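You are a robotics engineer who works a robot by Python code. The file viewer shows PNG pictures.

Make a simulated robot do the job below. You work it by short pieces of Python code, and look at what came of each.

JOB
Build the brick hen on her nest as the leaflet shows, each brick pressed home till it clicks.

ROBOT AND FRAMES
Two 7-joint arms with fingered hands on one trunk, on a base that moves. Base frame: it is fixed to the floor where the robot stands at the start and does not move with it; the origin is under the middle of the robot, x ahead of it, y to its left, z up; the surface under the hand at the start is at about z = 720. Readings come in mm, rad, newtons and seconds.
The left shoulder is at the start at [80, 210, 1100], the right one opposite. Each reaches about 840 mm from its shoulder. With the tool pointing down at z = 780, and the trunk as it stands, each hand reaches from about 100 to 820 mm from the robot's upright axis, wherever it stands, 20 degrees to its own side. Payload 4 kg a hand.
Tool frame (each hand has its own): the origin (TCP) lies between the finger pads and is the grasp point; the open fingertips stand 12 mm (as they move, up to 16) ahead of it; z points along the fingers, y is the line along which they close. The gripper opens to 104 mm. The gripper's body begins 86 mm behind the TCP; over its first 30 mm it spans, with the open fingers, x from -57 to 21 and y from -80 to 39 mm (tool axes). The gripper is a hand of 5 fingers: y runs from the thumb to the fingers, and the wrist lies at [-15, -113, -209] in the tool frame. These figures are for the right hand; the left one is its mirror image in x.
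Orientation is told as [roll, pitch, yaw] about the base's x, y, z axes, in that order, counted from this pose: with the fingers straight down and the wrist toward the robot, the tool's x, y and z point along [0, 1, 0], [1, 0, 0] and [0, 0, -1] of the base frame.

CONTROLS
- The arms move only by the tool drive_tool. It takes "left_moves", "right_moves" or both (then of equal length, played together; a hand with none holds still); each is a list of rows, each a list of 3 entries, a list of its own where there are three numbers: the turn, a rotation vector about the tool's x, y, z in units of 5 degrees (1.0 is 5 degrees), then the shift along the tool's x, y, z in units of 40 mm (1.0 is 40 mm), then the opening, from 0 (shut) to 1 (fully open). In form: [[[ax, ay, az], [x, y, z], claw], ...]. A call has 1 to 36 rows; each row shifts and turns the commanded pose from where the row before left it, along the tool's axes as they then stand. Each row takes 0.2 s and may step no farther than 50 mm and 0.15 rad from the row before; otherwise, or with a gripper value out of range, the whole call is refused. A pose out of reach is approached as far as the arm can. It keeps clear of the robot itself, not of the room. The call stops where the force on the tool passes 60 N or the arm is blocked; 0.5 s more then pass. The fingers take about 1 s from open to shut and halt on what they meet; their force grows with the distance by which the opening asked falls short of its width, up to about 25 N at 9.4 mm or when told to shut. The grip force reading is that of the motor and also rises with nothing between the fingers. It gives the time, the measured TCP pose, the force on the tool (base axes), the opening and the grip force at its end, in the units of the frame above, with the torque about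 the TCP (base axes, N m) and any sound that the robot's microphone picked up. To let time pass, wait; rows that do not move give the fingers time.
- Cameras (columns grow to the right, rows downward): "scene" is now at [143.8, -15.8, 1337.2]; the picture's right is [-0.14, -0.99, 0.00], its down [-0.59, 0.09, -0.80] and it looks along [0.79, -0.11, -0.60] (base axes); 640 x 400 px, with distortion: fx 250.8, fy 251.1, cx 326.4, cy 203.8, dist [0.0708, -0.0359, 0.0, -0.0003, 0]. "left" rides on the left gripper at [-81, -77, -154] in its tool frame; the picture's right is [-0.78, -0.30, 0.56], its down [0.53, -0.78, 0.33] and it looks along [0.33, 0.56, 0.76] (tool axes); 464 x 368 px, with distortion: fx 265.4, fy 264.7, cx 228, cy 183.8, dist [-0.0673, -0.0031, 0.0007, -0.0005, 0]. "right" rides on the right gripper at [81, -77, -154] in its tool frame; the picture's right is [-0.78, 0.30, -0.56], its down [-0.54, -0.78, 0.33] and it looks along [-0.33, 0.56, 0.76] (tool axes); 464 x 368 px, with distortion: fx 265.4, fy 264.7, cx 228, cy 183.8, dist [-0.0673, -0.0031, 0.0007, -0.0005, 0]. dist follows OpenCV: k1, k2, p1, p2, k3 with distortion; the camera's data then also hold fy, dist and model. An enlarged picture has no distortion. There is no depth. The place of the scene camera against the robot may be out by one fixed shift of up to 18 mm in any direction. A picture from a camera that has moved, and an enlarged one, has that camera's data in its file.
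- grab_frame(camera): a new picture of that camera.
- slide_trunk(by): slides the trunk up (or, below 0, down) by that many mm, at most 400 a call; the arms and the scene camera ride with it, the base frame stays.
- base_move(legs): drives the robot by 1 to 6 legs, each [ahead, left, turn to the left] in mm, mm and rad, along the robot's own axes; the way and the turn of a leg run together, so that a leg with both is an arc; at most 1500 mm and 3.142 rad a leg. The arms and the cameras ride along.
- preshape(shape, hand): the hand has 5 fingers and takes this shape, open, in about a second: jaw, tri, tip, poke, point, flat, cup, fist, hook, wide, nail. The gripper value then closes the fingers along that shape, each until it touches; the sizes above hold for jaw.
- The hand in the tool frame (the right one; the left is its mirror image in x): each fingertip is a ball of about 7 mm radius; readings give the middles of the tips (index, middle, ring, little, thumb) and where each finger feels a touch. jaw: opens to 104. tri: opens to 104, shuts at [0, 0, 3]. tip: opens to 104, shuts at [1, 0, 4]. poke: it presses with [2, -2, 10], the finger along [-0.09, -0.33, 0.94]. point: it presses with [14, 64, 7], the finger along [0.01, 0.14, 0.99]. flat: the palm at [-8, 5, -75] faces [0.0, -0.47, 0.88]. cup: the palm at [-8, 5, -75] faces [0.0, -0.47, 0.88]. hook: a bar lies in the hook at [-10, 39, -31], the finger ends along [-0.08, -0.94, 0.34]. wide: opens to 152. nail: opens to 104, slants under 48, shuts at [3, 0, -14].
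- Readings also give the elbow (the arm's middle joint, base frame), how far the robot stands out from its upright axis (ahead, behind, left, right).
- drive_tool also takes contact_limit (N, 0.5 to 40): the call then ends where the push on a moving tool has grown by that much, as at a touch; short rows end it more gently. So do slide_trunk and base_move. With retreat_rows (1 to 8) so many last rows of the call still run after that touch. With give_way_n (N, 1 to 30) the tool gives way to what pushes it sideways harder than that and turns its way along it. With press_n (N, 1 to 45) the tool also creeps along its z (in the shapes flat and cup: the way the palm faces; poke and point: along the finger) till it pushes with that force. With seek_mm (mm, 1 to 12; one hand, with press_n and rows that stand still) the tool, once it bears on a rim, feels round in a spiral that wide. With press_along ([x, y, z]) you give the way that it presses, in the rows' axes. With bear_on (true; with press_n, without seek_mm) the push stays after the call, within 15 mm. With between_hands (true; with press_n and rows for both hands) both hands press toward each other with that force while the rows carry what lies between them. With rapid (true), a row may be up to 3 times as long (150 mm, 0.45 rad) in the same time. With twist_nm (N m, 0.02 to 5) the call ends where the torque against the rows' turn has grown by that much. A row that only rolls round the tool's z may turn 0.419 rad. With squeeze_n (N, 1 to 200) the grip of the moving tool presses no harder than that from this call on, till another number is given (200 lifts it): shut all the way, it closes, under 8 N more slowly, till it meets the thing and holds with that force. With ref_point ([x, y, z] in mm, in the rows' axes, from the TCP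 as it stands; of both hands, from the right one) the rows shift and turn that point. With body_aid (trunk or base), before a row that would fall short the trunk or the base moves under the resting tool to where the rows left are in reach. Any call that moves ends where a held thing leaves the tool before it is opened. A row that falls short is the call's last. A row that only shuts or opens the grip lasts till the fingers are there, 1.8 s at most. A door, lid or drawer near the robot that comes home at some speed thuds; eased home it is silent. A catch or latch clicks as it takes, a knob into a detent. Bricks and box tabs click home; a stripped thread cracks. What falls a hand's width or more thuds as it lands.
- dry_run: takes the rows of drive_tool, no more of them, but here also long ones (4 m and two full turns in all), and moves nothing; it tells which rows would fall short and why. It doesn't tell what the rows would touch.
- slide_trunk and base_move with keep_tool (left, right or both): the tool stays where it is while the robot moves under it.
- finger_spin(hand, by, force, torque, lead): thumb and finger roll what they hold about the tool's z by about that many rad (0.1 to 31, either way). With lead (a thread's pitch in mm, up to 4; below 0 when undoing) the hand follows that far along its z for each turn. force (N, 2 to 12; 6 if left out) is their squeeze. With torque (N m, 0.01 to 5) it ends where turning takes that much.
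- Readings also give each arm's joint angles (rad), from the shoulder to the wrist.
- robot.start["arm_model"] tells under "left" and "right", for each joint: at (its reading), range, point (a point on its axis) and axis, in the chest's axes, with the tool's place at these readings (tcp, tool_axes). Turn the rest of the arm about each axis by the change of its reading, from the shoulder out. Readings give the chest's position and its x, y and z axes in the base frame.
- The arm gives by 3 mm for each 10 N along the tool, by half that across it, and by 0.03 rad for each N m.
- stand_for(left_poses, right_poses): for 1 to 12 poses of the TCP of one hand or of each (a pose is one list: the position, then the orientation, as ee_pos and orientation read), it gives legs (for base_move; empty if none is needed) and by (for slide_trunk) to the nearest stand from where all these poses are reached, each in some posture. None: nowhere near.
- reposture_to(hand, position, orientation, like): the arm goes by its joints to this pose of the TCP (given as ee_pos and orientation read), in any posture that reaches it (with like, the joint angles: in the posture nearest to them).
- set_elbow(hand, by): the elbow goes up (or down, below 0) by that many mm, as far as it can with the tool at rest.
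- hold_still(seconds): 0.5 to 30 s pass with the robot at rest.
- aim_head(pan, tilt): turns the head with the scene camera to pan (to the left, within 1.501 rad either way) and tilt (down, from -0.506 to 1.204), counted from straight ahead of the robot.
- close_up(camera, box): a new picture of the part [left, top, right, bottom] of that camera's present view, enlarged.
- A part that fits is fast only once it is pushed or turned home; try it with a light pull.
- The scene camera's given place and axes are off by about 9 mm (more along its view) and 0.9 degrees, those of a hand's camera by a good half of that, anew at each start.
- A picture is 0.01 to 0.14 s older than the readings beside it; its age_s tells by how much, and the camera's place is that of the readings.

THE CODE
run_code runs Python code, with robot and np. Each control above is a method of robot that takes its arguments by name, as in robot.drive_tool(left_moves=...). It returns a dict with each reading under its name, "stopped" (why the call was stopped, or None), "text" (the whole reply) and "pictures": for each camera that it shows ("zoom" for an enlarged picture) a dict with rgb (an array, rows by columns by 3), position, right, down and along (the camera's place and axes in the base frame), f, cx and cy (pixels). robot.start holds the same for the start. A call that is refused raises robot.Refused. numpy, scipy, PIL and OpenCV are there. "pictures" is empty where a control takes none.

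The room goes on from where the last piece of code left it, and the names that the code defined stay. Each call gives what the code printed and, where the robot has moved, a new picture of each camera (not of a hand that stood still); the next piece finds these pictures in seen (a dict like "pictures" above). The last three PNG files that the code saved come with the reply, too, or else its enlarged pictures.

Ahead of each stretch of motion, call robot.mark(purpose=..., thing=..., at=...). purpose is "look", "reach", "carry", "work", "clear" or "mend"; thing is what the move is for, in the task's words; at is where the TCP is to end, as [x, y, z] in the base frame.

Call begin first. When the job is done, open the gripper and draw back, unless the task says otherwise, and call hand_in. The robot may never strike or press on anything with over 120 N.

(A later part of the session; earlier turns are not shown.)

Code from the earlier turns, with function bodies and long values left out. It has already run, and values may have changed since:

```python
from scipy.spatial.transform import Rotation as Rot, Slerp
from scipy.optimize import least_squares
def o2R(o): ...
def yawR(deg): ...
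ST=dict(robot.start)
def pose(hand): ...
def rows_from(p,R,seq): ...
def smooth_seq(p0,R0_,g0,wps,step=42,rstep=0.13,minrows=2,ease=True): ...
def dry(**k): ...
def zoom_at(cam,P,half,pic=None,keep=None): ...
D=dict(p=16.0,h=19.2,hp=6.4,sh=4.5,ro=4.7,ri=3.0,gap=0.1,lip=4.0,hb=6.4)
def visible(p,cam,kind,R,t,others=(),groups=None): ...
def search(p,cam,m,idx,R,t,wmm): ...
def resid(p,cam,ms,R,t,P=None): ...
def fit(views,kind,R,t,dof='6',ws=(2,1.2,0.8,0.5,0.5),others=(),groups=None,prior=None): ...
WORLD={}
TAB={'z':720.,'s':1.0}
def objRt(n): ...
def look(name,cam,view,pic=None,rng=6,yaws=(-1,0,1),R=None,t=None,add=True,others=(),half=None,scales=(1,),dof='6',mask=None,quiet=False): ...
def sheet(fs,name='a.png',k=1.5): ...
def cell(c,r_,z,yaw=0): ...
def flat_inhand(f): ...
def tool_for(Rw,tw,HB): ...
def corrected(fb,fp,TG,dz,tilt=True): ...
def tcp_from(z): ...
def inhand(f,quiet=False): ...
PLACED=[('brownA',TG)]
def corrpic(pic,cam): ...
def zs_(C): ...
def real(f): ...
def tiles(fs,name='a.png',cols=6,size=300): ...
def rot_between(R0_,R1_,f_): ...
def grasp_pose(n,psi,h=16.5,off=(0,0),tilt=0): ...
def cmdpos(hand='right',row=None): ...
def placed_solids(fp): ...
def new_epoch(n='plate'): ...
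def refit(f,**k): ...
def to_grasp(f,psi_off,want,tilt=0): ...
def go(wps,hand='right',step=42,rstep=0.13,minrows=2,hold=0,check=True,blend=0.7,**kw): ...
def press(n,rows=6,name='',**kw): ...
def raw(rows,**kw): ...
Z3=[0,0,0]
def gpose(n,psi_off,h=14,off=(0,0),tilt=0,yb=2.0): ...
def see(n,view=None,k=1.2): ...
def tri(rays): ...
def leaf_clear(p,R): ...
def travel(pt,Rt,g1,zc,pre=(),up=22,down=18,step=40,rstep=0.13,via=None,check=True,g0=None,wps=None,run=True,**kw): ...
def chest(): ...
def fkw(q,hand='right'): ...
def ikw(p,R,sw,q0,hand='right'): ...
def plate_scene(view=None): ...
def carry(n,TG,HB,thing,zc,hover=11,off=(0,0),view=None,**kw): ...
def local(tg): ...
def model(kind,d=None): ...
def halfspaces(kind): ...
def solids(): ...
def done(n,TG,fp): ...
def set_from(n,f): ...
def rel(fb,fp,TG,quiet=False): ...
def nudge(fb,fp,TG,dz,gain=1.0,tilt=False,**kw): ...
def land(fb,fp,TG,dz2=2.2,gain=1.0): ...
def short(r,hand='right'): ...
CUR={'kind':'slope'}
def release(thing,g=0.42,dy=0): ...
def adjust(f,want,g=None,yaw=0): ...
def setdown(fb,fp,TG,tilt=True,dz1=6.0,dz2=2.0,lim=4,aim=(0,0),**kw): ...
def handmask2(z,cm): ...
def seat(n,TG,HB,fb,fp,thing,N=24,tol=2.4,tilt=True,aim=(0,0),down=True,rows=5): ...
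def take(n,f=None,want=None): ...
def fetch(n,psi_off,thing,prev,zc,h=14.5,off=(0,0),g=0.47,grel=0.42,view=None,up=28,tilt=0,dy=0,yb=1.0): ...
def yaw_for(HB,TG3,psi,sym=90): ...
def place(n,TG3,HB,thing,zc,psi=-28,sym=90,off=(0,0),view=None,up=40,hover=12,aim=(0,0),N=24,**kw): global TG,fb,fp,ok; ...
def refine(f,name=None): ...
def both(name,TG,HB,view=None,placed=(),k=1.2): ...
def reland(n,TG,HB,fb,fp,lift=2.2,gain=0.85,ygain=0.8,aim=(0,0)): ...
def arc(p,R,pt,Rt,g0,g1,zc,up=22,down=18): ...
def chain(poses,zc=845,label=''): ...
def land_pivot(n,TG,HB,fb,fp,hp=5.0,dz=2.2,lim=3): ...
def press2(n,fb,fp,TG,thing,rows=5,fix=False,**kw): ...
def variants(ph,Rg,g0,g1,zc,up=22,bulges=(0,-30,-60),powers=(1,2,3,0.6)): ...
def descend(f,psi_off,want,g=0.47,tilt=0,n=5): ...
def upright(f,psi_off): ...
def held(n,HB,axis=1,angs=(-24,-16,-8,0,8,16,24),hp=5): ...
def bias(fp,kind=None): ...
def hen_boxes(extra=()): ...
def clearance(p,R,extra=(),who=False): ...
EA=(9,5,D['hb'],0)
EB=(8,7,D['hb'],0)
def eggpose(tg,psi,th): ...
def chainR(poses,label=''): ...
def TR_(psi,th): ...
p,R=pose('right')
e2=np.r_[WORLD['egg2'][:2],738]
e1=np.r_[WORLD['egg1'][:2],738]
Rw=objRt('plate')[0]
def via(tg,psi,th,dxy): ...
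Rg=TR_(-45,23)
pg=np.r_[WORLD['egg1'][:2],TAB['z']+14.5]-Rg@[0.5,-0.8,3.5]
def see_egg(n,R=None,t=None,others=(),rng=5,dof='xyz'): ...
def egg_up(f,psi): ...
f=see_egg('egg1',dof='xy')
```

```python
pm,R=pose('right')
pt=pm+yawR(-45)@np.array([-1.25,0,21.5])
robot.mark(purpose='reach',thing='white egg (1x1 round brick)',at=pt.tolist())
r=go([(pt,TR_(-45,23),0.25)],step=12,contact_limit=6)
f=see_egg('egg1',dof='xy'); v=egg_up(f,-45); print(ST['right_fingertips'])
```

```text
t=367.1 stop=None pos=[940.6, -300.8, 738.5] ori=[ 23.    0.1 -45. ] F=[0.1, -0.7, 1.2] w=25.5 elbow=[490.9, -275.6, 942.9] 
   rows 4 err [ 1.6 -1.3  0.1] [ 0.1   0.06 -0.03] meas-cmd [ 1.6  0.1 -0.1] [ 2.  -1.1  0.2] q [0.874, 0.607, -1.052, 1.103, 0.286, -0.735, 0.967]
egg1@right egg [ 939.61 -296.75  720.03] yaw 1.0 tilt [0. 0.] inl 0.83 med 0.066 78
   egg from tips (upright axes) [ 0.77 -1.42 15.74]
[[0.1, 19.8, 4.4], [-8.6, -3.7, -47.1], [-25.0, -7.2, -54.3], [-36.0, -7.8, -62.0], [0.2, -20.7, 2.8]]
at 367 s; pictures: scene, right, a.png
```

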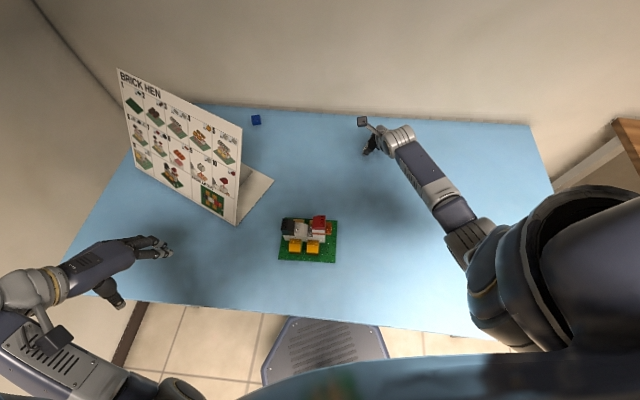

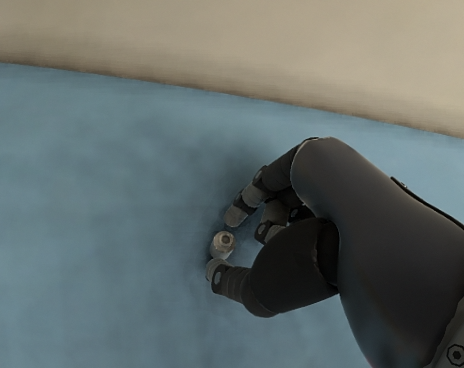

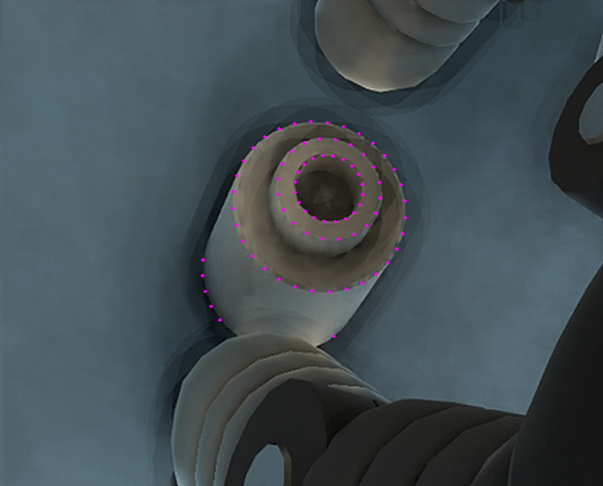

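```python
pm,R=pose('right')
d=R.T@(yawR(-45)@np.array([0.6,-1.2,1.5]))
r=raw([(Z3,d,0.21),(Z3,Z3,0.19),(Z3,Z3,0)],squeeze_n=14)
f=see_egg('egg1',dof='xy'); v=egg_up(f,-45); print(ST['right_fingertips']); print(r['text'][:900])
```

```text
t=368.6 stop=None pos=[938.7, -299.1, 737.1] ori=[ 23.    0.1 -45. ] F=[0.5, -0.4, -0.3] w=16.9 elbow=[491.4, -274.1, 943.1] {'right_touch': [[-0.1, 8.1, 3.0], None, None, None, [1.0, -8.1, 1.4]]}
egg1@right egg [ 940.79 -297.64  720.03] yaw 1.0 tilt [0. 0.] inl 0.85 med 0.082 71
   egg from tips (upright axes) [-1.11  0.7  14.62]
[[1.1, 11.5, 2.9], [-7.9, -5.0, -52.9], [-25.7, -7.1, -61.5], [-35.6, -7.8, -66.1], [0.6, -12.8, 1.8]]
t: 368.6
left_ee_pos: [708.1, 342.2, 884.3]
left_orientation: [0.006, -0.004, -0.882]
left_ft_force: [-0.3, 0.0, 0.1]
left_mean force: [-0.03, 0.14, -0.14]
left_moment: [-0.03, 0.0, -0.04]
left_width: 103.6
left_gripper_force: 0.1
left_shape: jaw
left_fingertips: [[-6.3, 57.8, 3.4], [10.5, 59.9, 4.2], [28.4, 60.5, -0.1], [43.1, 57.1, -18.0], [-0.1, -59.6, 2.3]]
left_joint angles: [1.281, 0.148, -0.552, 2.093, 0.824, -2.007, -1.075]
left_elbow: [453.0, 315.3, 896.9]
right_ee_pos: [938.7, -299.1, 737.1]
right_orientation: [0.402, 0.002, -0.786]
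right_ft_force: [0.5, -0.4, -0.3]
right_mean force: [0.34, 0.27, 0.18]
right_moment: [0.01, -0.01, -0.02]
right_width: 16.9
right_gripper_force: 14.3
right_shape: tip
right_fingertips: [[1.1, 11.5, 2.9], [-7.9, -5.0, -52.9], [-25.7, -7.1, -61.5], [-35.6, -7.8, -66.1], [0.6, -12.8, 1.8]]
right_touch: [[-0.1, 8.1, 3.0], -, -, -, [1.0, -8.1, 1.4]]
righ
at 369 s; pictures: scene, right, a.png
```

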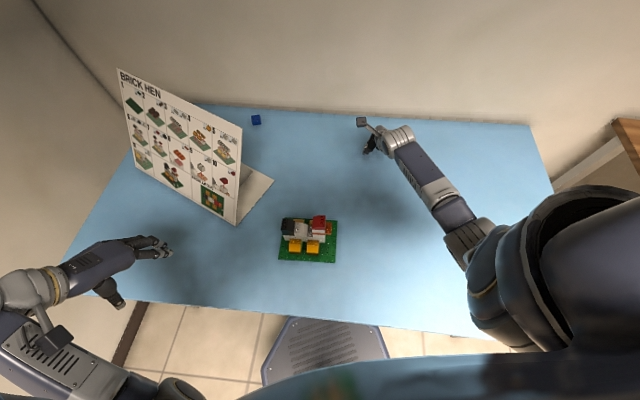

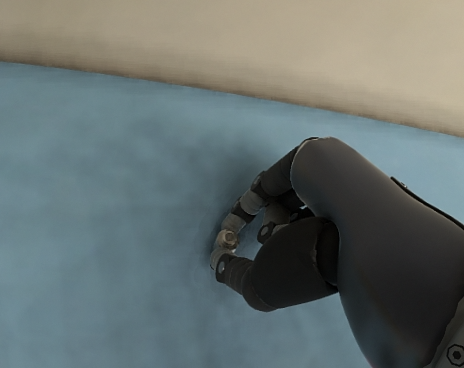

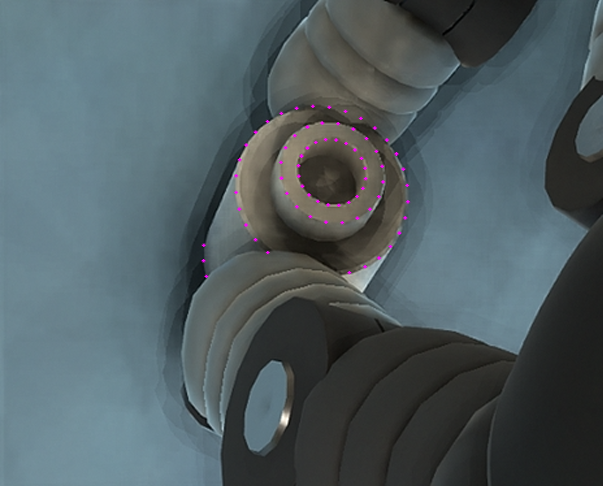

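```python
CUR['kind']='egg'
HBe=inhand(f)
pm,R=pose('right')
pt=pm+[0,0,50]
robot.mark(purpose='carry',thing='white egg (1x1 round brick)',at=pt.tolist())
r=go([(pm+[0,0,12],R,0),(pt,R,0)],step=16)
p,R=pose('right')
f=see_egg('egg1',R=R@HBe[0],t=p+R@HBe[1],rng=3,dof='xyz'); inhand(f)
f6=see_egg('egg1',R=f['R'],t=f['t'],rng=0,dof='6'); inhand(f6); sheet([f,f6],k=1.3)
```

```text
in hand [-6.15  0.08 16.52] [-16.54  16.31 -46.35]
t=370.3 stop=None pos=[939.0, -298.3, 786.4] ori=[ 23.    0.1 -45. ] F=[0.0, 0.6, 0.1] w=16.6 elbow=[486.1, -283.6, 950.4] {'right_touch': [[1.3, 8.4, 3.2], None, None, None, [-0.2, -8.1, 1.8]]}
   rows 6 err [ 0.3  0.8 -0.7] [ 0. -0.  0.] meas-cmd [ 0.2 -1.   0.8] [ 0.7  0.6 -0.3] q [0.908, 0.641, -1.047, 1.246, 0.309, -0.885, 0.967]
egg1@right egg [ 939.01 -297.86  770.86] yaw 0.98 tilt [0.03 0.01] inl 0.86 med 0.076 70
   in hand [-5.34 -0.3  15.73] [-16.4   16.28 -46.28]
egg1@right egg [ 937.5  -296.1   774.44] yaw 28.04 tilt [ 1.77 -1.1 ] inl 0.88 med 0.069 69
   in hand [-3.79 -2.62 12.5 ] [ -5.3   22.9  -18.37]
at 370 s; pictures: scene, right, a.png
```

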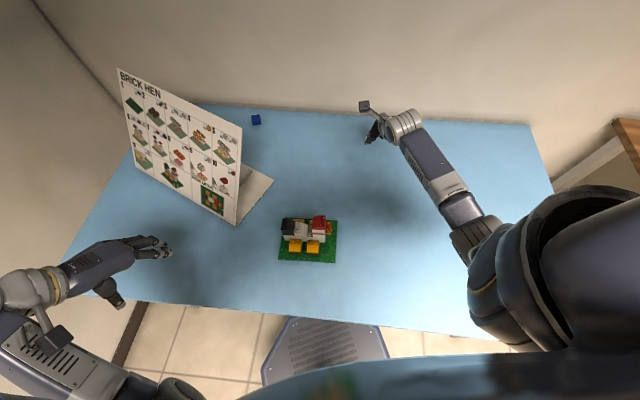

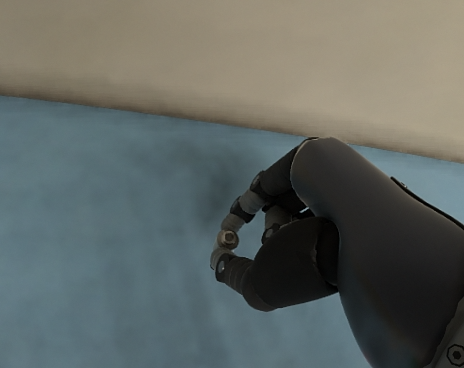

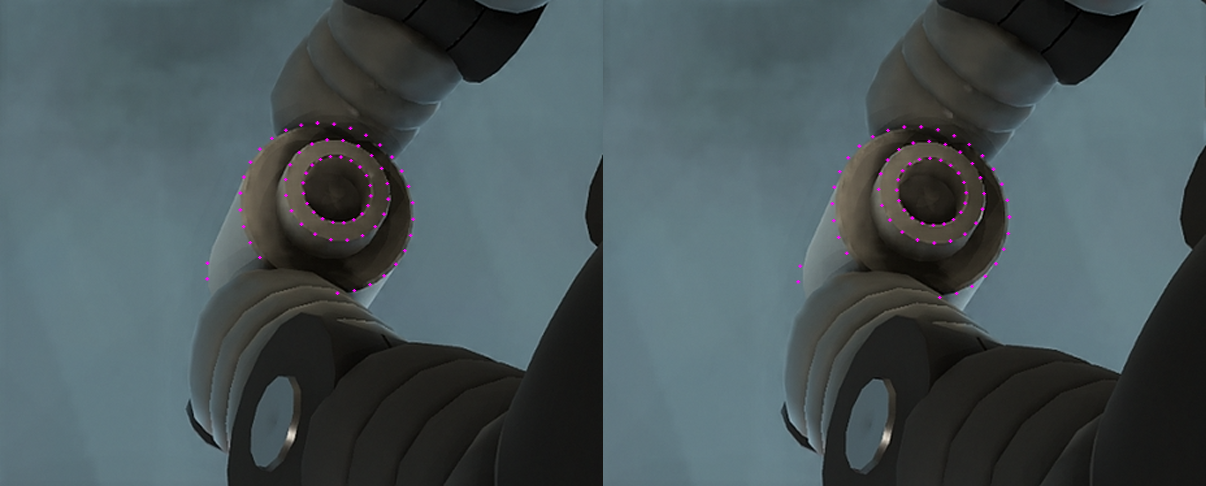

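```python
from PIL import Image
z=f['z']; print(z['rgb'].shape,z['f'])
im=z['rgb'].astype(float); im=255*(im/im.max())**0.6
Image.fromarray(im.astype(np.uint8)).crop((130,60,350,280)).resize((1000,1000),Image.BICUBIC).save('b.png')
```

```text
(374, 464, 3) 1577.5
at 370 s; pictures: b.png
```

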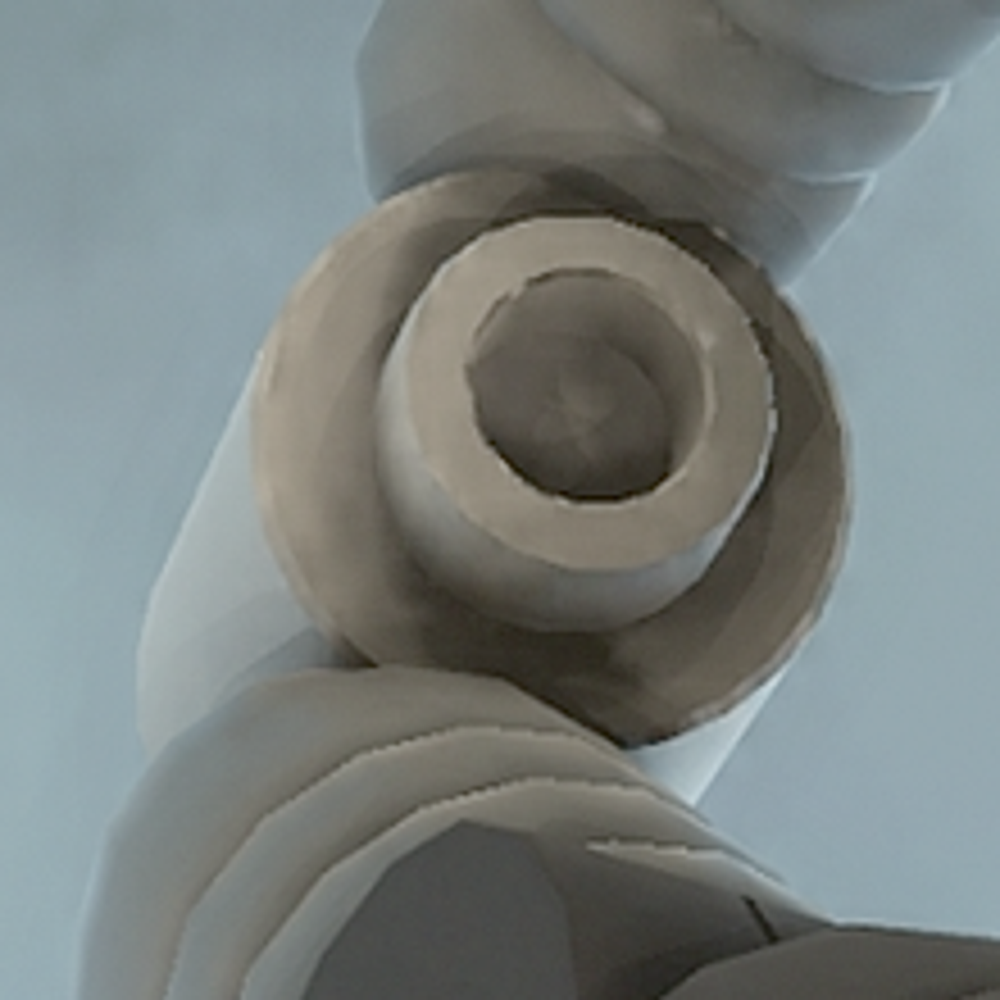

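```python
def R2o(R):
    return Rot.from_matrix(R@o2R([0,0,0]).T).as_euler('xyz').tolist()
print(R2o(pose('right')[1]),ST['right_orientation'])
P=[]
for tg,psi,th in [(EA,-45,23),(EB,85,-23),(EB,-95,15)]:
    p,R=eggpose(tg,psi,th); print(tg,psi,th,p.round(1),clearance(p,R,extra=[('egg1',EA)] if tg==EB else (),who=True))
    P.append([*p,*R2o(R)])
    s=robot.stand_for(right_poses=[P[-1]]); print({k:s[k] for k in s if k in('legs','by')},s['text'][:300])
print({k:ST[k] for k in ST if 'base' in k or 'chest' in k or 'stands' in k})
```

```text
[0.402, 0.002000000000000224, -0.7860000000000001] [0.402, 0.002, -0.786]
(9, 5, 6.0, 0) -45 23 [659.4 -57.1 744.2] (11.0, 1)
{'legs': [], 'by': 0.0} legs: []
by: 0.0
(8, 7, 6.0, 0) 85 -23 [637.5 -27.4 744.2] (9.4, 0)
{'legs': [], 'by': 0.0} legs: []
by: 0.0
(8, 7, 6.0, 0) -95 15 [638.  -27.4 744.4] (7.7, 1)
{'legs': [], 'by': 0.0} legs: []
by: 0.0
{'stands out': [652.0, 270.0, 436.0, 421.0], 'chest position': [354.4, 83.5, 1195.9], 'chest axes': [[0.9955, -0.0947, -0.002], [0.0947, 0.9955, 0.0002], [0.0019, -0.0004, 1.0]]}
at 370 s; pictures: scene
```

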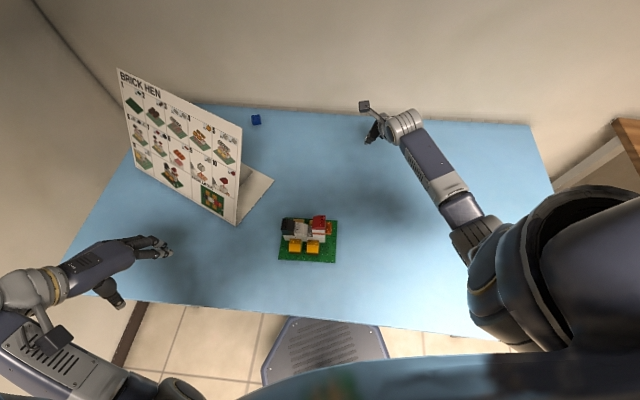

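```python
hd=np.array([0.9955,-0.0947,0]); Rw,tw=objRt('plate')
for back in (0,100,140):
    s=hd*back
    p,R=eggpose(EA,-45,23); ap=p+Rw@[50,-15,25]
    chainR([(ap+s,R),(p+s+[0,0,12],R),(p+s,R)],f'back {back} EA')
    e2=np.array([648,-459,738.])
    for psi,th,pk in [(85,-23,45),(85,-23,20),(-95,15,-60)]:
        pb,Rb=eggpose(EB,psi,th); apb=pb+Rw@[25,-45,25]
        chainR([(ap+s,R),(p+s,R),(ap+s,R),(e2+s+[0,0,40],TR_(pk,th)),(e2+s,TR_(pk,th)),(e2+s+[0,0,40],TR_(pk,th)),(apb+s,Rb),(pb+s,Rb)],f'   EB {psi} {th} pick {pk}')
```

```text
back 0 EA 3 every row is in reach
   EB 85 -23 pick 45 10 every row is in reach
   EB 85 -23 pick 20 10 every row is in reach
   EB -95 15 pick -60 8 every row is in reach
back 100 EA 3 every row is in reach
   EB 85 -23 pick 45 10 every row is in reach
   EB 85 -23 pick 20 10 every row is in reach
   EB -95 15 pick -60 8 every row is in reach
back 140 EA 3 every row is in reach
   EB 85 -23 pick 45 10 every row is in reach
   EB 85 -23 pick 20 10 every row is in reach
   EB -95 15 pick -60 8 every row is in reach
at 370 s; pictures: scene
```

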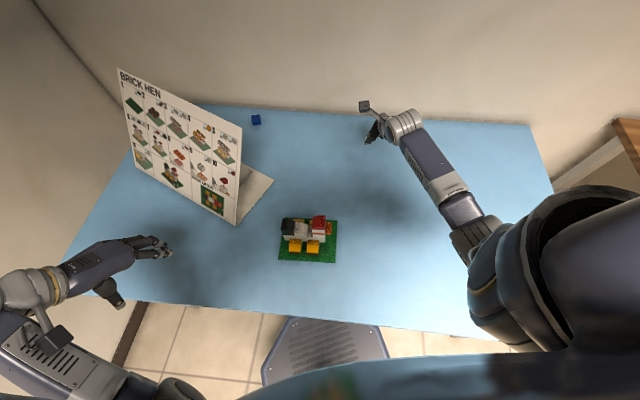

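```python
fp=plate_scene(); print(WORLD['plate'])
Rw,tw=objRt('plate')
HBe=inhand(f)
pm,R=pose('right')
RA=TR_(-45,23); pA=cell(*EA)[1]-RA@HBe[1]
print(pA,clearance(pA,RA,who=True))
def eggclear(p,R,HB,extra=()):
    Rw,tw=objRt('plate'); c=(p+R@HB[1]-tw)@Rw; d=1e9
    for zz in (0,6,12,19,23):
        q=c+[0,0,zz]
        for lo,hi in hen_boxes(extra):
            v=np.maximum(np.maximum(lo-q,q-hi),0); d=min(d,np.hypot(max(np.hypot(v[0],v[1])-7.9,0),v[2]))
    return round(float(d),1)
for off in ([0,0,0],[0,0,6],[0,0,11],[0,0,14],[10,-3,14],[25,-8,18],[50,-15,25],[90,-20,35]):
    p=pA+Rw@off; print(off,clearance(p,RA,who=True),eggclear(p,RA,HBe))
wps=[(pA+Rw@[90,-10,34],RA,0),(pA+Rw@[35,-10,20],RA,0),(pA+Rw@[0,0,13],RA,0)]
seq=smooth_seq(cmdpos(),R,0,wps,40,0.13)
print([ (round(clearance(p,R_),1),eggclear(p,R_,HBe)) for p,R_,g in seq])
ext=[(pA+[0,0,z],RA,0) for z in (8,4,0,-5,0,10)]+[(pA+Rw@[35,-10,20],RA,0)]
print(dry(right_moves=rows_from(cmdpos(),R,seq+ext)))
print(robot.start['arm_model']['right'])
```

```text
plate@scene build [712.46  -2.06 720.6 ] yaw -116.54 tilt [ 0.31 -0.12] inl 0.68 med 0.146 2951
[ 712.44601529   -2.06124592 -116.54423731]
   in hand [-5.34 -0.3  15.73] [-16.4   16.28 -46.28]
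[658.14418953 -56.82566267 742.59488469] (9.4, 1)
[0, 0, 0] (9.4, 1) 17.4
[0, 0, 6] (15.4, 1) 17.4
[0, 0, 11] (20.4, 1) 17.4
[0, 0, 14] (21.2, 5) 17.4
[10, -3, 14] (23.4, 1) 27.8
[25, -8, 18] (27.4, 1) 43.6
[50, -15, 25] (34.4, 1) 64.5
[90, -20, 35] (44.4, 1) 97.2
[(53.0, 290.9), (52.0, 258.4), (51.0, 227.1), (50.0, 197.5), (49.0, 170.7), (47.9, 146.5), (46.9, 121.1), (45.9, 102.2), (44.9, 93.7), (43.9, 93.6), (39.3, 81.5), (30.2, 56.9), (24.8, 30.0), (21.1, 17.4)]
every row is in reach
{'at': [-0.2145, 0.50475, 0.00925, 2.14763, -0.14067, -2.01132, 0.10228], 'range': [[-1.8675, 1.8675], [-1.15192, 2.16421], [-2.56563, 2.56563], [0.03491, 2.56563], [-2.86234, 2.86234], [-2.00713, 2.00713], [-3.00197, 3.00197]], 'point': [[77.2, -210.1, 70.3], [77.3, -210.1, 0.3], [120.1, -200.8, -78.4], [202.6, -182.7, -271.7], [229.3, -177.5, -177.5], [322.9, -158.7, 2.8], [365.2, -158.7, -52.9]], 'axis': [[0.0024, 0.0001, -1.0], [0.2129, -0.9771, 0.0004], [0.4746, 0.103, -0.8741], [0.2049, -0.9788, -0.0041], [0.4587, 0.0923, 0.8838], [0.0817, -0.9948, 0.0615], [0.6048, 0.0004, -0.7964]], 'slides': [False, False, False, False, False, False, False], 'tcp': [437.2, -143.6, -206.0], 'tool_axes': [[-0.0003, 1.0, 0.0002], [1.0, 0.0003, 0.0037], [0.0037, 0.0003, -1.0]]}
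at 370 s; pictures: scene, 972_zoom.png
```

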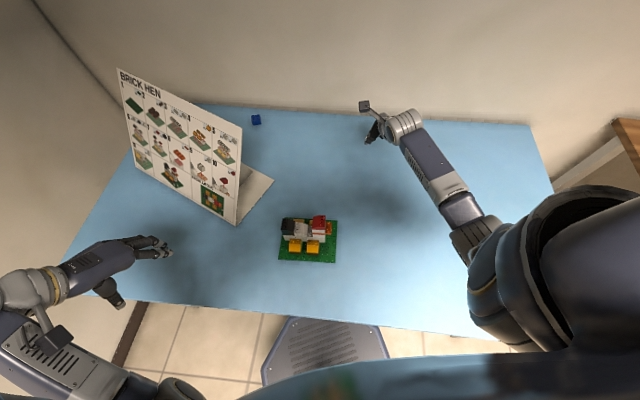

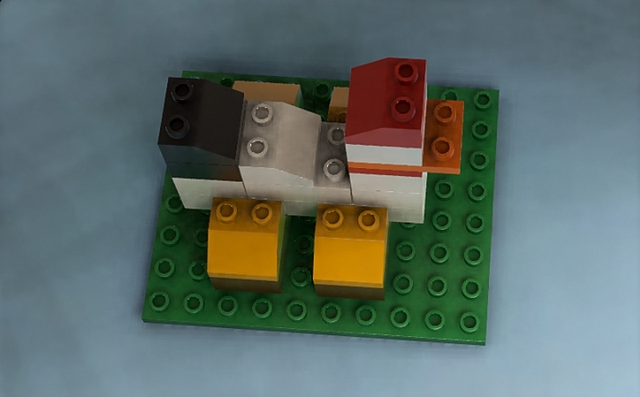

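```python
z1=robot.close_up(camera='scene',box=[150,160,256,226])['pictures']['zoom']
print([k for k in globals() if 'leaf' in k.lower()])
import os; print([x for x in os.listdir('.') if not x[0].isdigit()])
```

```text
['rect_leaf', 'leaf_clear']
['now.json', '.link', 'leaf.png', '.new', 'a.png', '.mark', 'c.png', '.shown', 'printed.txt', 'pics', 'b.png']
at 370 s; pictures: 977_zoom.png
```

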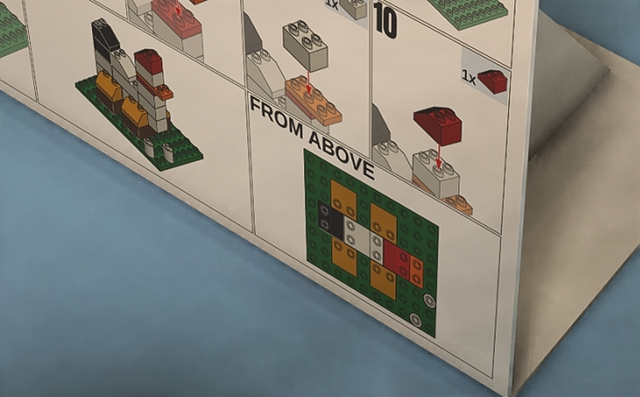

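```python
import cv2
z1=robot.close_up(camera='scene',box=[192,178,232,222])['pictures']['zoom']
im=z1['rgb']; print(im.shape)
Image.fromarray(im).resize((im.shape[1]*2,im.shape[0]*2),Image.BICUBIC).save('a.png')
```

```text
(397, 640, 3)
at 370 s; pictures: a.png
```

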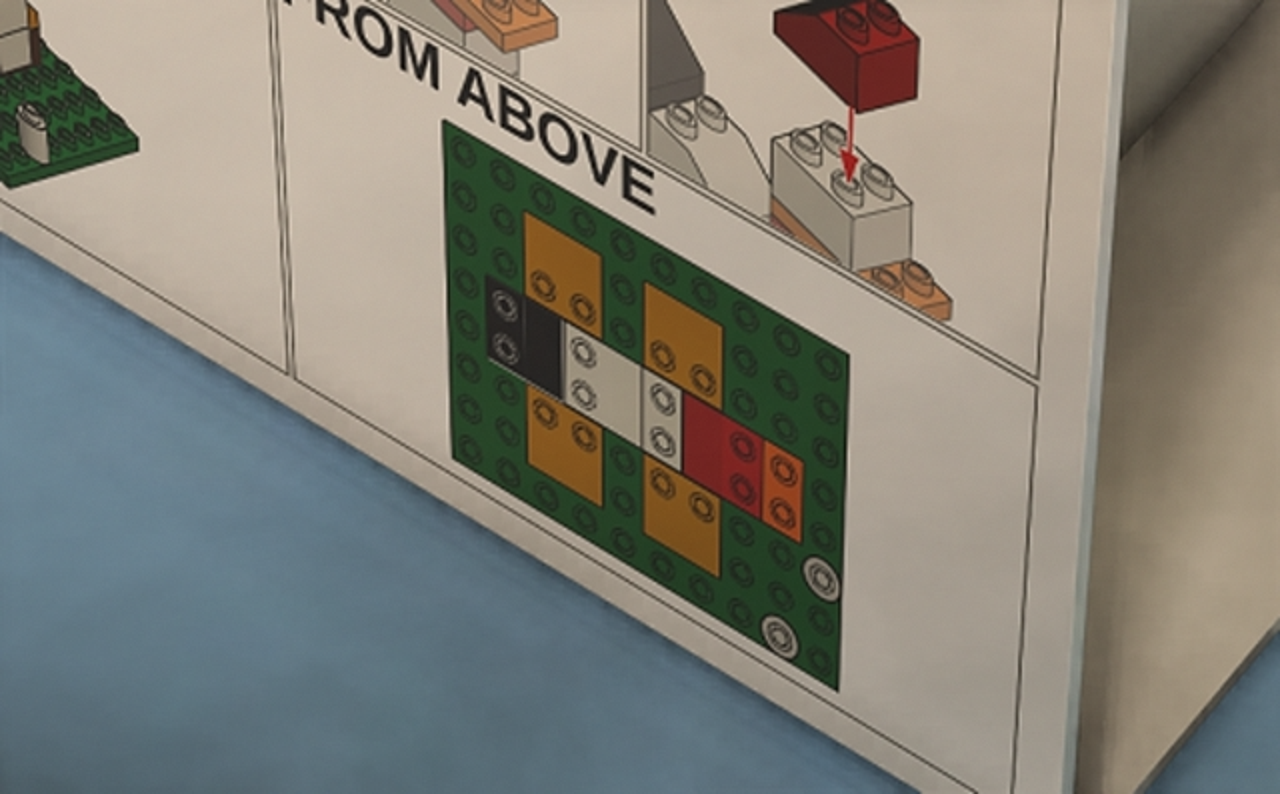

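```python
pt=pA+[0,0,13]
robot.mark(purpose='carry',thing='white egg (1x1 round brick)',at=pA.tolist())
r=travel(pt,RA,0,None,wps=wps)
fb,fp,HB=both('egg1',EA,HBe)
```

```text
t=375.8 stop=None pos=[659.3, -56.1, 754.0] ori=[ 22.9  -0.1 -45.1] F=[-0.3, 0.1, -0.3] w=16.5 elbow=[212.7, -41.9, 989.0] {'right_touch': [[0.6, 8.1, 3.0], None, None, None, [1.2, -8.1, 1.9]]}
   rows 14 leaf 255 err [ 1.2  0.7 -1.6] [-0.14 -0.02 -0.15] q [0.368, -0.747, -0.525, 2.014, -0.723, -0.665, 1.15]
   plate [712.2  -1.3 720.2] -116.54 [ 0.27 -0.08] inl 0.55 | brick inl 0.86 70   in hand [-6.41  1.12 18.97] [-15.53  17.09 -43.27]
   brick - target (plate axes): [0.74 2.87 7.89] [ -0.28  -0.41 120.43]
at 376 s; pictures: scene, right, a.png
```

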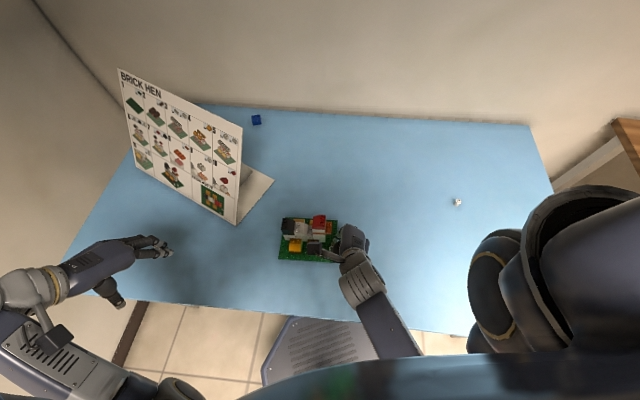

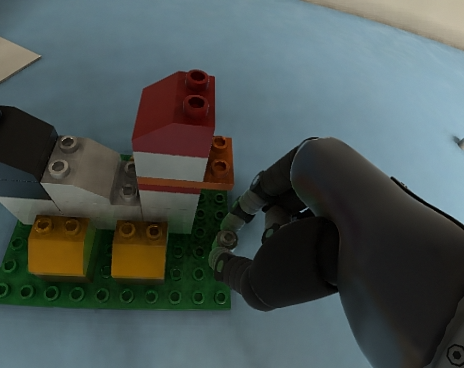

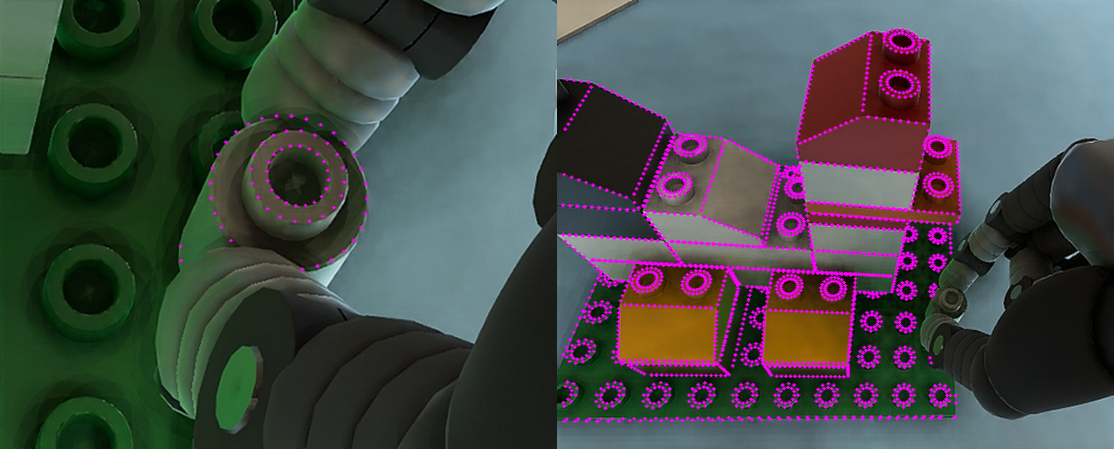

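```python
p,R=pose('right'); c=p+R@HBe[1]+[0,0,5]
zl=zoom_at('left',c,39); zs=zoom_at('scene',c,53)
def g_(z,k=2,gam=0.7):
    im=z['rgb'].astype(float); im=255*(im/im.max())**gam; return Image.fromarray(im.astype(np.uint8)).resize((int(im.shape[1]*k),int(im.shape[0]*k)),Image.BICUBIC)
g_(zl).save('a.png'); g_(zs).save('b.png'); print(zl['position'],zs['position'])
```

```text
[ 595.5  352.4 1038.5] [ 458.5   52.1 1393.7]
at 376 s; pictures: a.png, b.png
```

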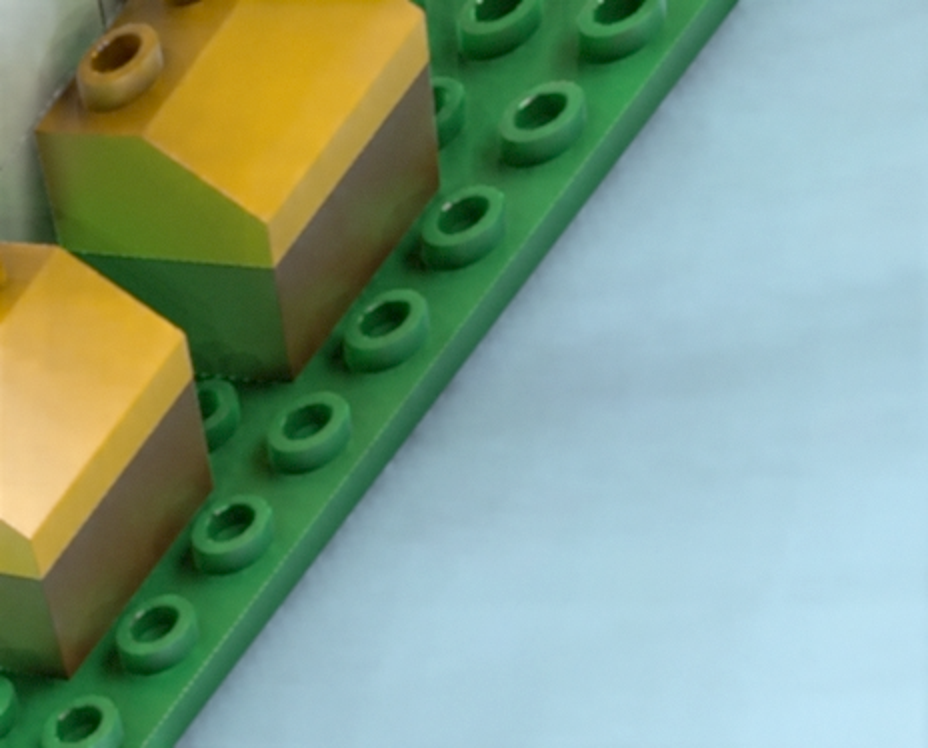

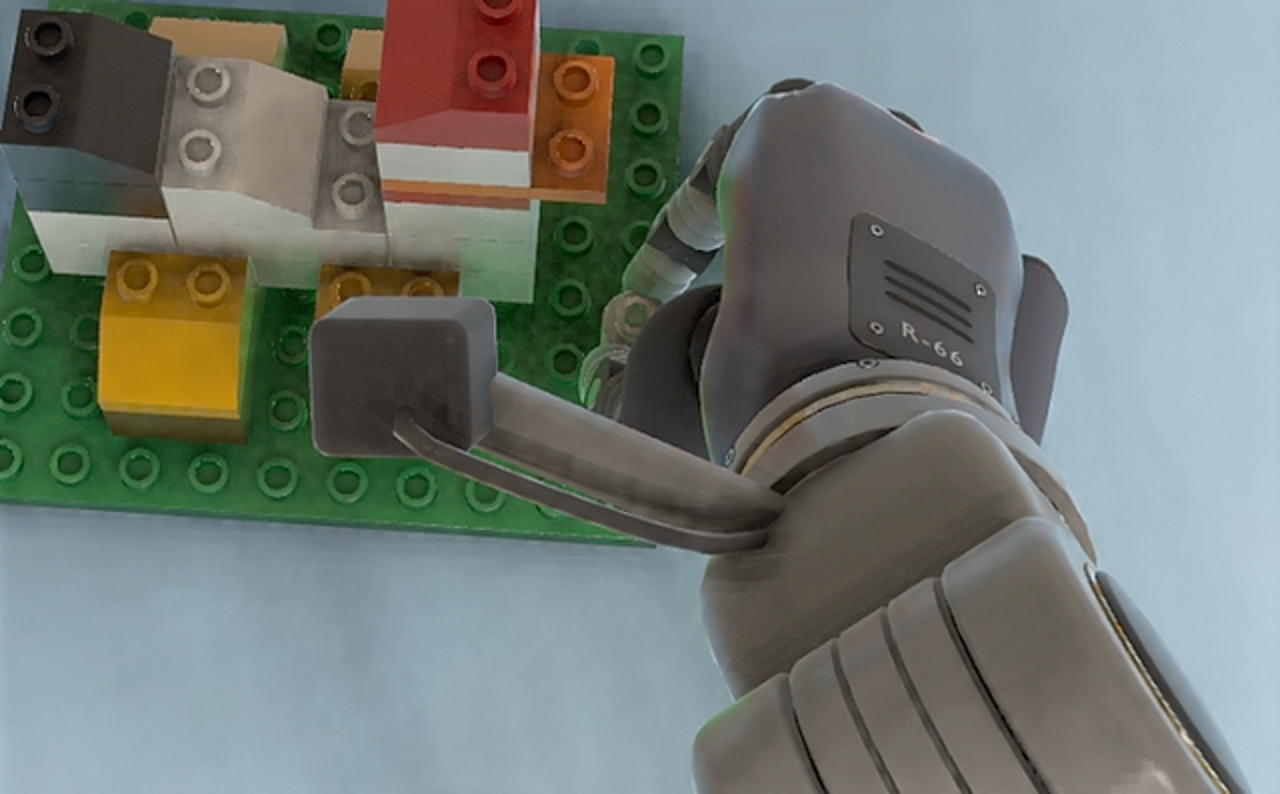

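```python
def egg_fit(name,HB,zfix=None,fp=None,tilt=False,z=None):
    """egg fit with depth held by the pinch (y of the egg axis at the tips) or by a known bottom height"""
    f0=z
    zz,cm=f0['z'],f0['cam']; p,R=tcp_from(zz); R0,t0=R@HB[0],p+R@HB[1]
    Re,te=R0.copy(),t0.copy(); T_=[t for t in ST['right_touch'] if t is not None]; ym=np.mean([t[1] for t in T_]) if len(T_)==2 else 0
    for wmm in (1.0,0.7,0.5,0.4,0.35):
        ms=search(zz,cm,*visible(zz,cm,'egg',Re,te,f0['others'],None),Re,te,wmm)
        def ap(x): return (Rot.from_rotvec([x[3]/30,x[4]/30,0]).as_matrix()@Re if tilt else Re),te+x[:3]
        def fn(x):
            R2,t2=ap(x); tr=cm[1]+(t2-cm[1])*TAB['s']
            con=((fp['R'].T@(t2-fp['t']))[2]-zfix) if zfix is not None else (R.T@(tr+R2@[0,0,14.6]-p))[1]-ym
            return np.r_[resid(zz,cm,ms,R2,t2)/ms['sc']*np.sqrt(ms['w']),np.full(30,con*0.5),x*0.02]
        s=least_squares(fn,np.zeros(5),loss='cauchy',f_scale=max(0.25*wmm,0.12)); Re,te=ap(s.x)
    e=resid(zz,cm,ms,Re,te)/ms['sc']; w=ms['w']
    return dict(R=Re,t=te,MS=[ms],kind='egg',inl=float(((np.abs(e)<0.25)&(w>0.2)).mean()),med=float(np.median(np.abs(e[w>0.2]))),n=len(e),yaw=0,tilt=np.degrees(Re[:2,2]).round(2),z=zz,cam=cm,others=f0['others'])
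def plate_local(fb,fp):
    f=fit([(fb['z'],fb['cam'])],'build',fp['R'],fp['t'],dof='xy',ws=(1.0,0.7,0.5,0.4),others=[('egg',fb['R'],fb['t'])]); f.update(z=fb['z'],cam=fb['cam'],others=[('egg',fb['R'],fb['t'])]); print('   local plate shift',(fp['R'].T@(f['t']-fp['t'])).round(2),f['inl'],f['n']); return f
fa=egg_fit('egg1',HBe,z=fb); inhand(fa); print(fa['inl'],fa['med']); rel(fa,fp,EA)
ft=egg_fit('egg1',HBe,z=fb,tilt=True); inhand(ft); print(ft['inl'],ft['med'],ft['tilt']); rel(ft,fp,EA)
fl=plate_local(fa,fp); rel(fa,fl,EA); rel(ft,fl,EA)
sheet([fa,ft,fl],'a.png',1.4)
```

```text
in hand [-5.330e+00  1.000e-02  1.675e+01] [-16.4   16.28 -46.28]
0.8309859154929577 0.11482373547456035
   brick - target (plate axes): [ 0.26  1.84 10.35] [ -0.27  -0.41 117.43]
   in hand [-5.65 -0.52 17.27] [-15.15  17.75 -46.72]
0.9154929577464789 0.09532299616655832 [ 1.4  -1.16]
   brick - target (plate axes): [0.18 1.32 9.75] [  1.11   1.12 117.44]
   local plate shift [ 0.07 -0.09 -0.  ] 0.9224137931034483 116
   brick - target (plate axes): [ 0.19  1.93 10.35] [ -0.27  -0.41 117.43]
   brick - target (plate axes): [0.11 1.41 9.75] [  1.11   1.12 117.44]
at 376 s; pictures: a.png
```

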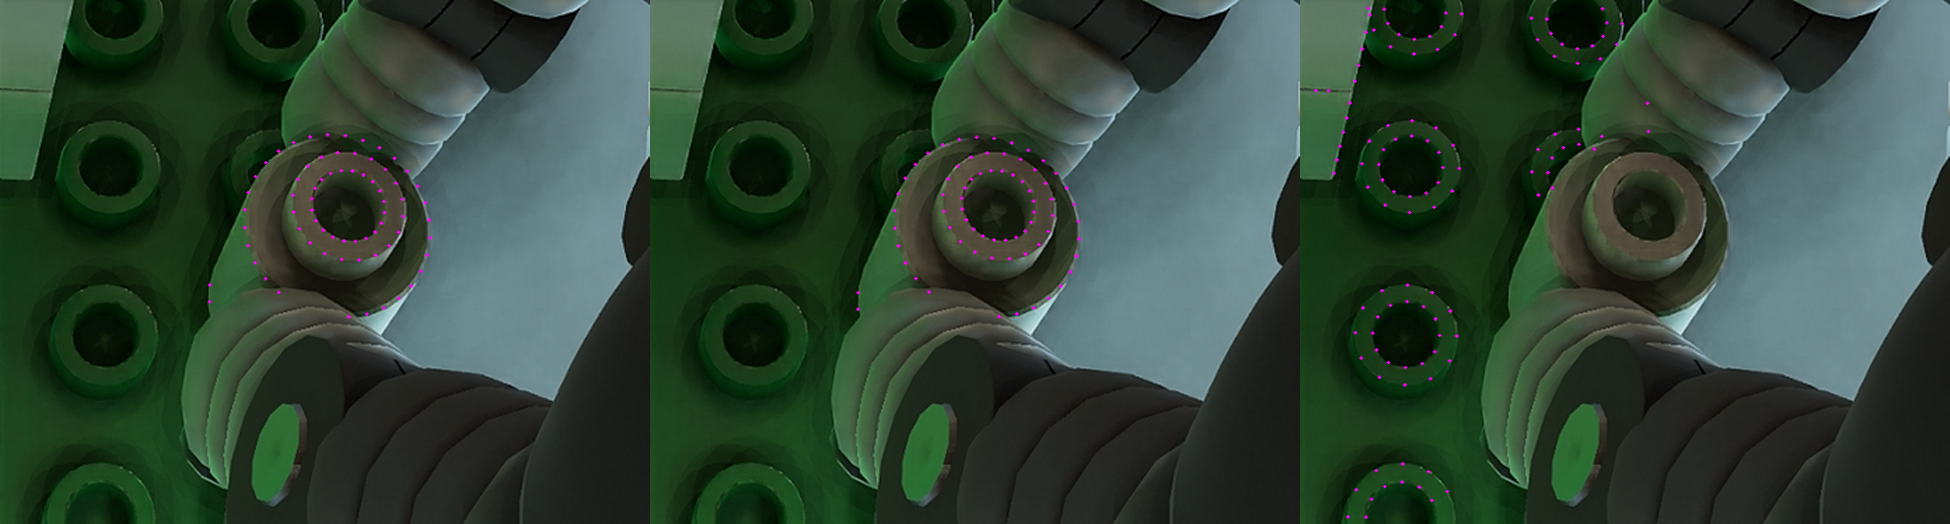

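```python
def egg_meas(name,TG,HB,zfix=None):
    fb,fp,H=both(name,TG,HB)
    fa=egg_fit(name,HB,z=fb,zfix=zfix,fp=fp); ft=egg_fit(name,HB,z=fb,zfix=zfix,fp=fp,tilt=True); fl=plate_local(fa,fp)
    inhand(fa); rel(fa,fl,TG); inhand(ft); rel(ft,fl,TG); print('   inl',round(fa['inl'],2),round(ft['inl'],2),'tilt',ft['tilt'])
    sheet([fa,ft,fl],'a.png',1.2); fm=dict(fa); fm['t']=(fa['t']+ft['t'])/2
    return fm,fl,fp,ft
def tg_for(fm,fp,TG): return (*TG[:3],Rot.from_matrix(fp['R'].T@fm['R']).as_euler('xyz',degrees=True)[2])
fm=dict(fa); fm['t']=(fa['t']+ft['t'])/2
HBe=inhand(fm)
r=setdown(fm,fl,tg_for(fm,fl,EA),tilt=False,dz1=6.5,dz2=2.0,lim=3)
fm,fl,fp,ft=egg_meas('egg1',EA,HBe)
```

```text
in hand [-5.49 -0.25 17.01] [-16.4   16.28 -46.28]
t=376.7 stop=None pos=[657.9, -55.6, 747.2] ori=[ 23.1  -0.1 -45.1] F=[0.0, -0.1, 1.3] w=16.5 elbow=[215.9, -37.8, 989.7] {'right_touch': [[1.1, 7.2, 3.0], None, None, None, [1.6, -8.5, 2.1]]}
   e0 [ 1.   0.3 -0.2]
   plate [712.1  -0.  721.4] -116.53 [ 0.32 -0.09] inl 0.54 | brick inl 0.88 69   in hand [-5.45  0.26 17.24] [-15.97  16.69 -44.78]
   brick - target (plate axes): [-0.44 -0.05  2.19] [ -0.21  -0.43 118.93]
   local plate shift [ 0.02 -0.17 -0.  ] 0.9038461538461539 104
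   in hand [-4.64 -0.63 15.43] [-16.4   16.28 -46.28]
   brick - target (plate axes): [-0.79 -0.73  4.17] [ -0.2   -0.43 117.43]
   in hand [-5.07 -0.99 15.66] [-16.08  17.74 -46.73]
   brick - target (plate axes): [-0.61 -1.17  3.79] [  0.25   1.09 117.43]
   inl 0.9 0.9 tilt [ 1.41 -0.32]
at 377 s; pictures: scene, right, a.png
```

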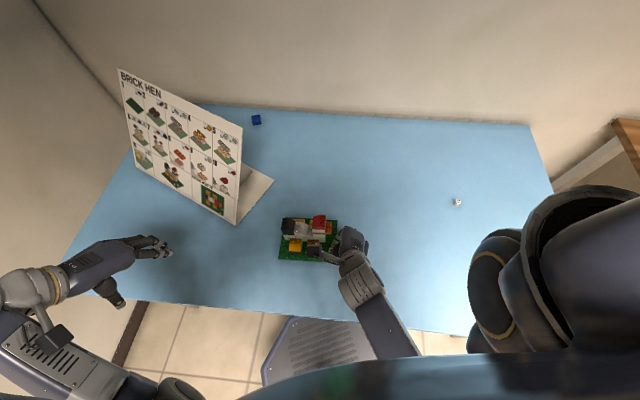

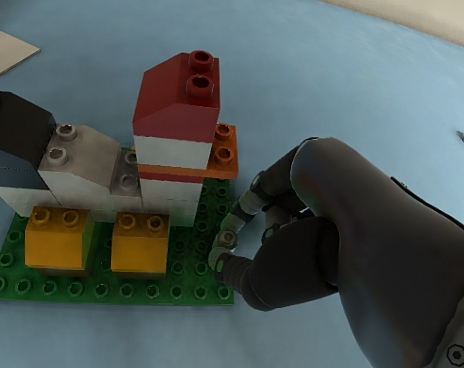

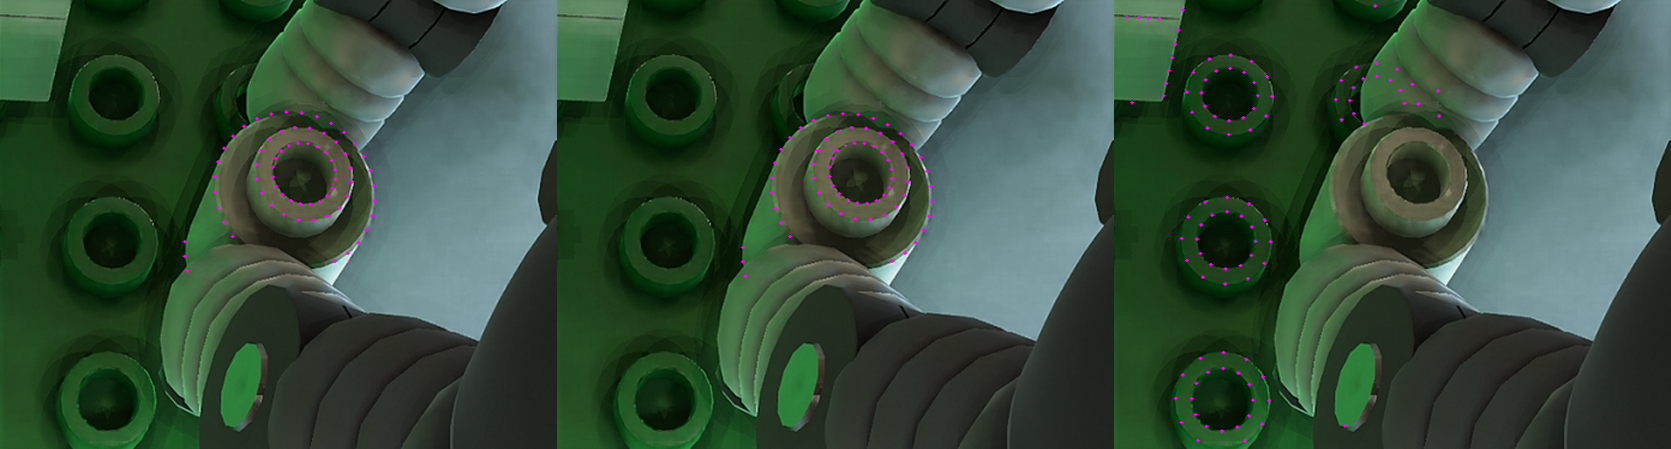

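```python
p,R=pose('right'); robot.mark(purpose='work',thing='white egg (1x1 round brick)',at=(p-[0,0,3]).tolist())
d=R.T@(fl['R']@[0.45,0.35,0])
r=raw([(Z3,d,0)]+[(Z3,Z3,0)]*4,press_n=9,press_along=(R.T@[0,0,-1.]).tolist()); print(r.get('heard'))
fm,fl,fp,ft=egg_meas('egg1',EA,HBe)
```

```text
t=377.8 stop=None pos=[658.3, -56.4, 745.5] ori=[ 23.1  -0.3 -45.1] F=[-1.0, 1.2, 8.9] w=16.3 elbow=[212.4, -43.1, 988.5] {'right_touch': [[1.8, 7.1, 3.5], None, None, None, [2.5, -9.2, 2.4]]}
None
   plate [713.   -2.7 721.8] -116.58 [ 0.25 -0.06] inl 0.52 | brick inl 0.86 71   in hand [-4.26 -1.45 15.94] [-15.51  17.1  -43.27]
   brick - target (plate axes): [-1.31 -0.87  2.83] [ -0.22  -0.77 120.47]
   local plate shift [ 0.06 -0.17 -0.  ] 0.8285714285714286 105
   in hand [-4.71 -1.05 16.79] [-16.4   16.28 -46.28]
   brick - target (plate axes): [-1.17 -0.33  1.88] [ -0.2   -0.77 117.47]
   in hand [-4.93 -0.83 16.32] [-17.69  16.36 -46.31]
   brick - target (plate axes): [-0.74 -0.25  2.22] [ -1.48  -0.69 117.47]
   inl 0.85 0.88 tilt [-0.46  1.42]
at 378 s; pictures: scene, a.png
```

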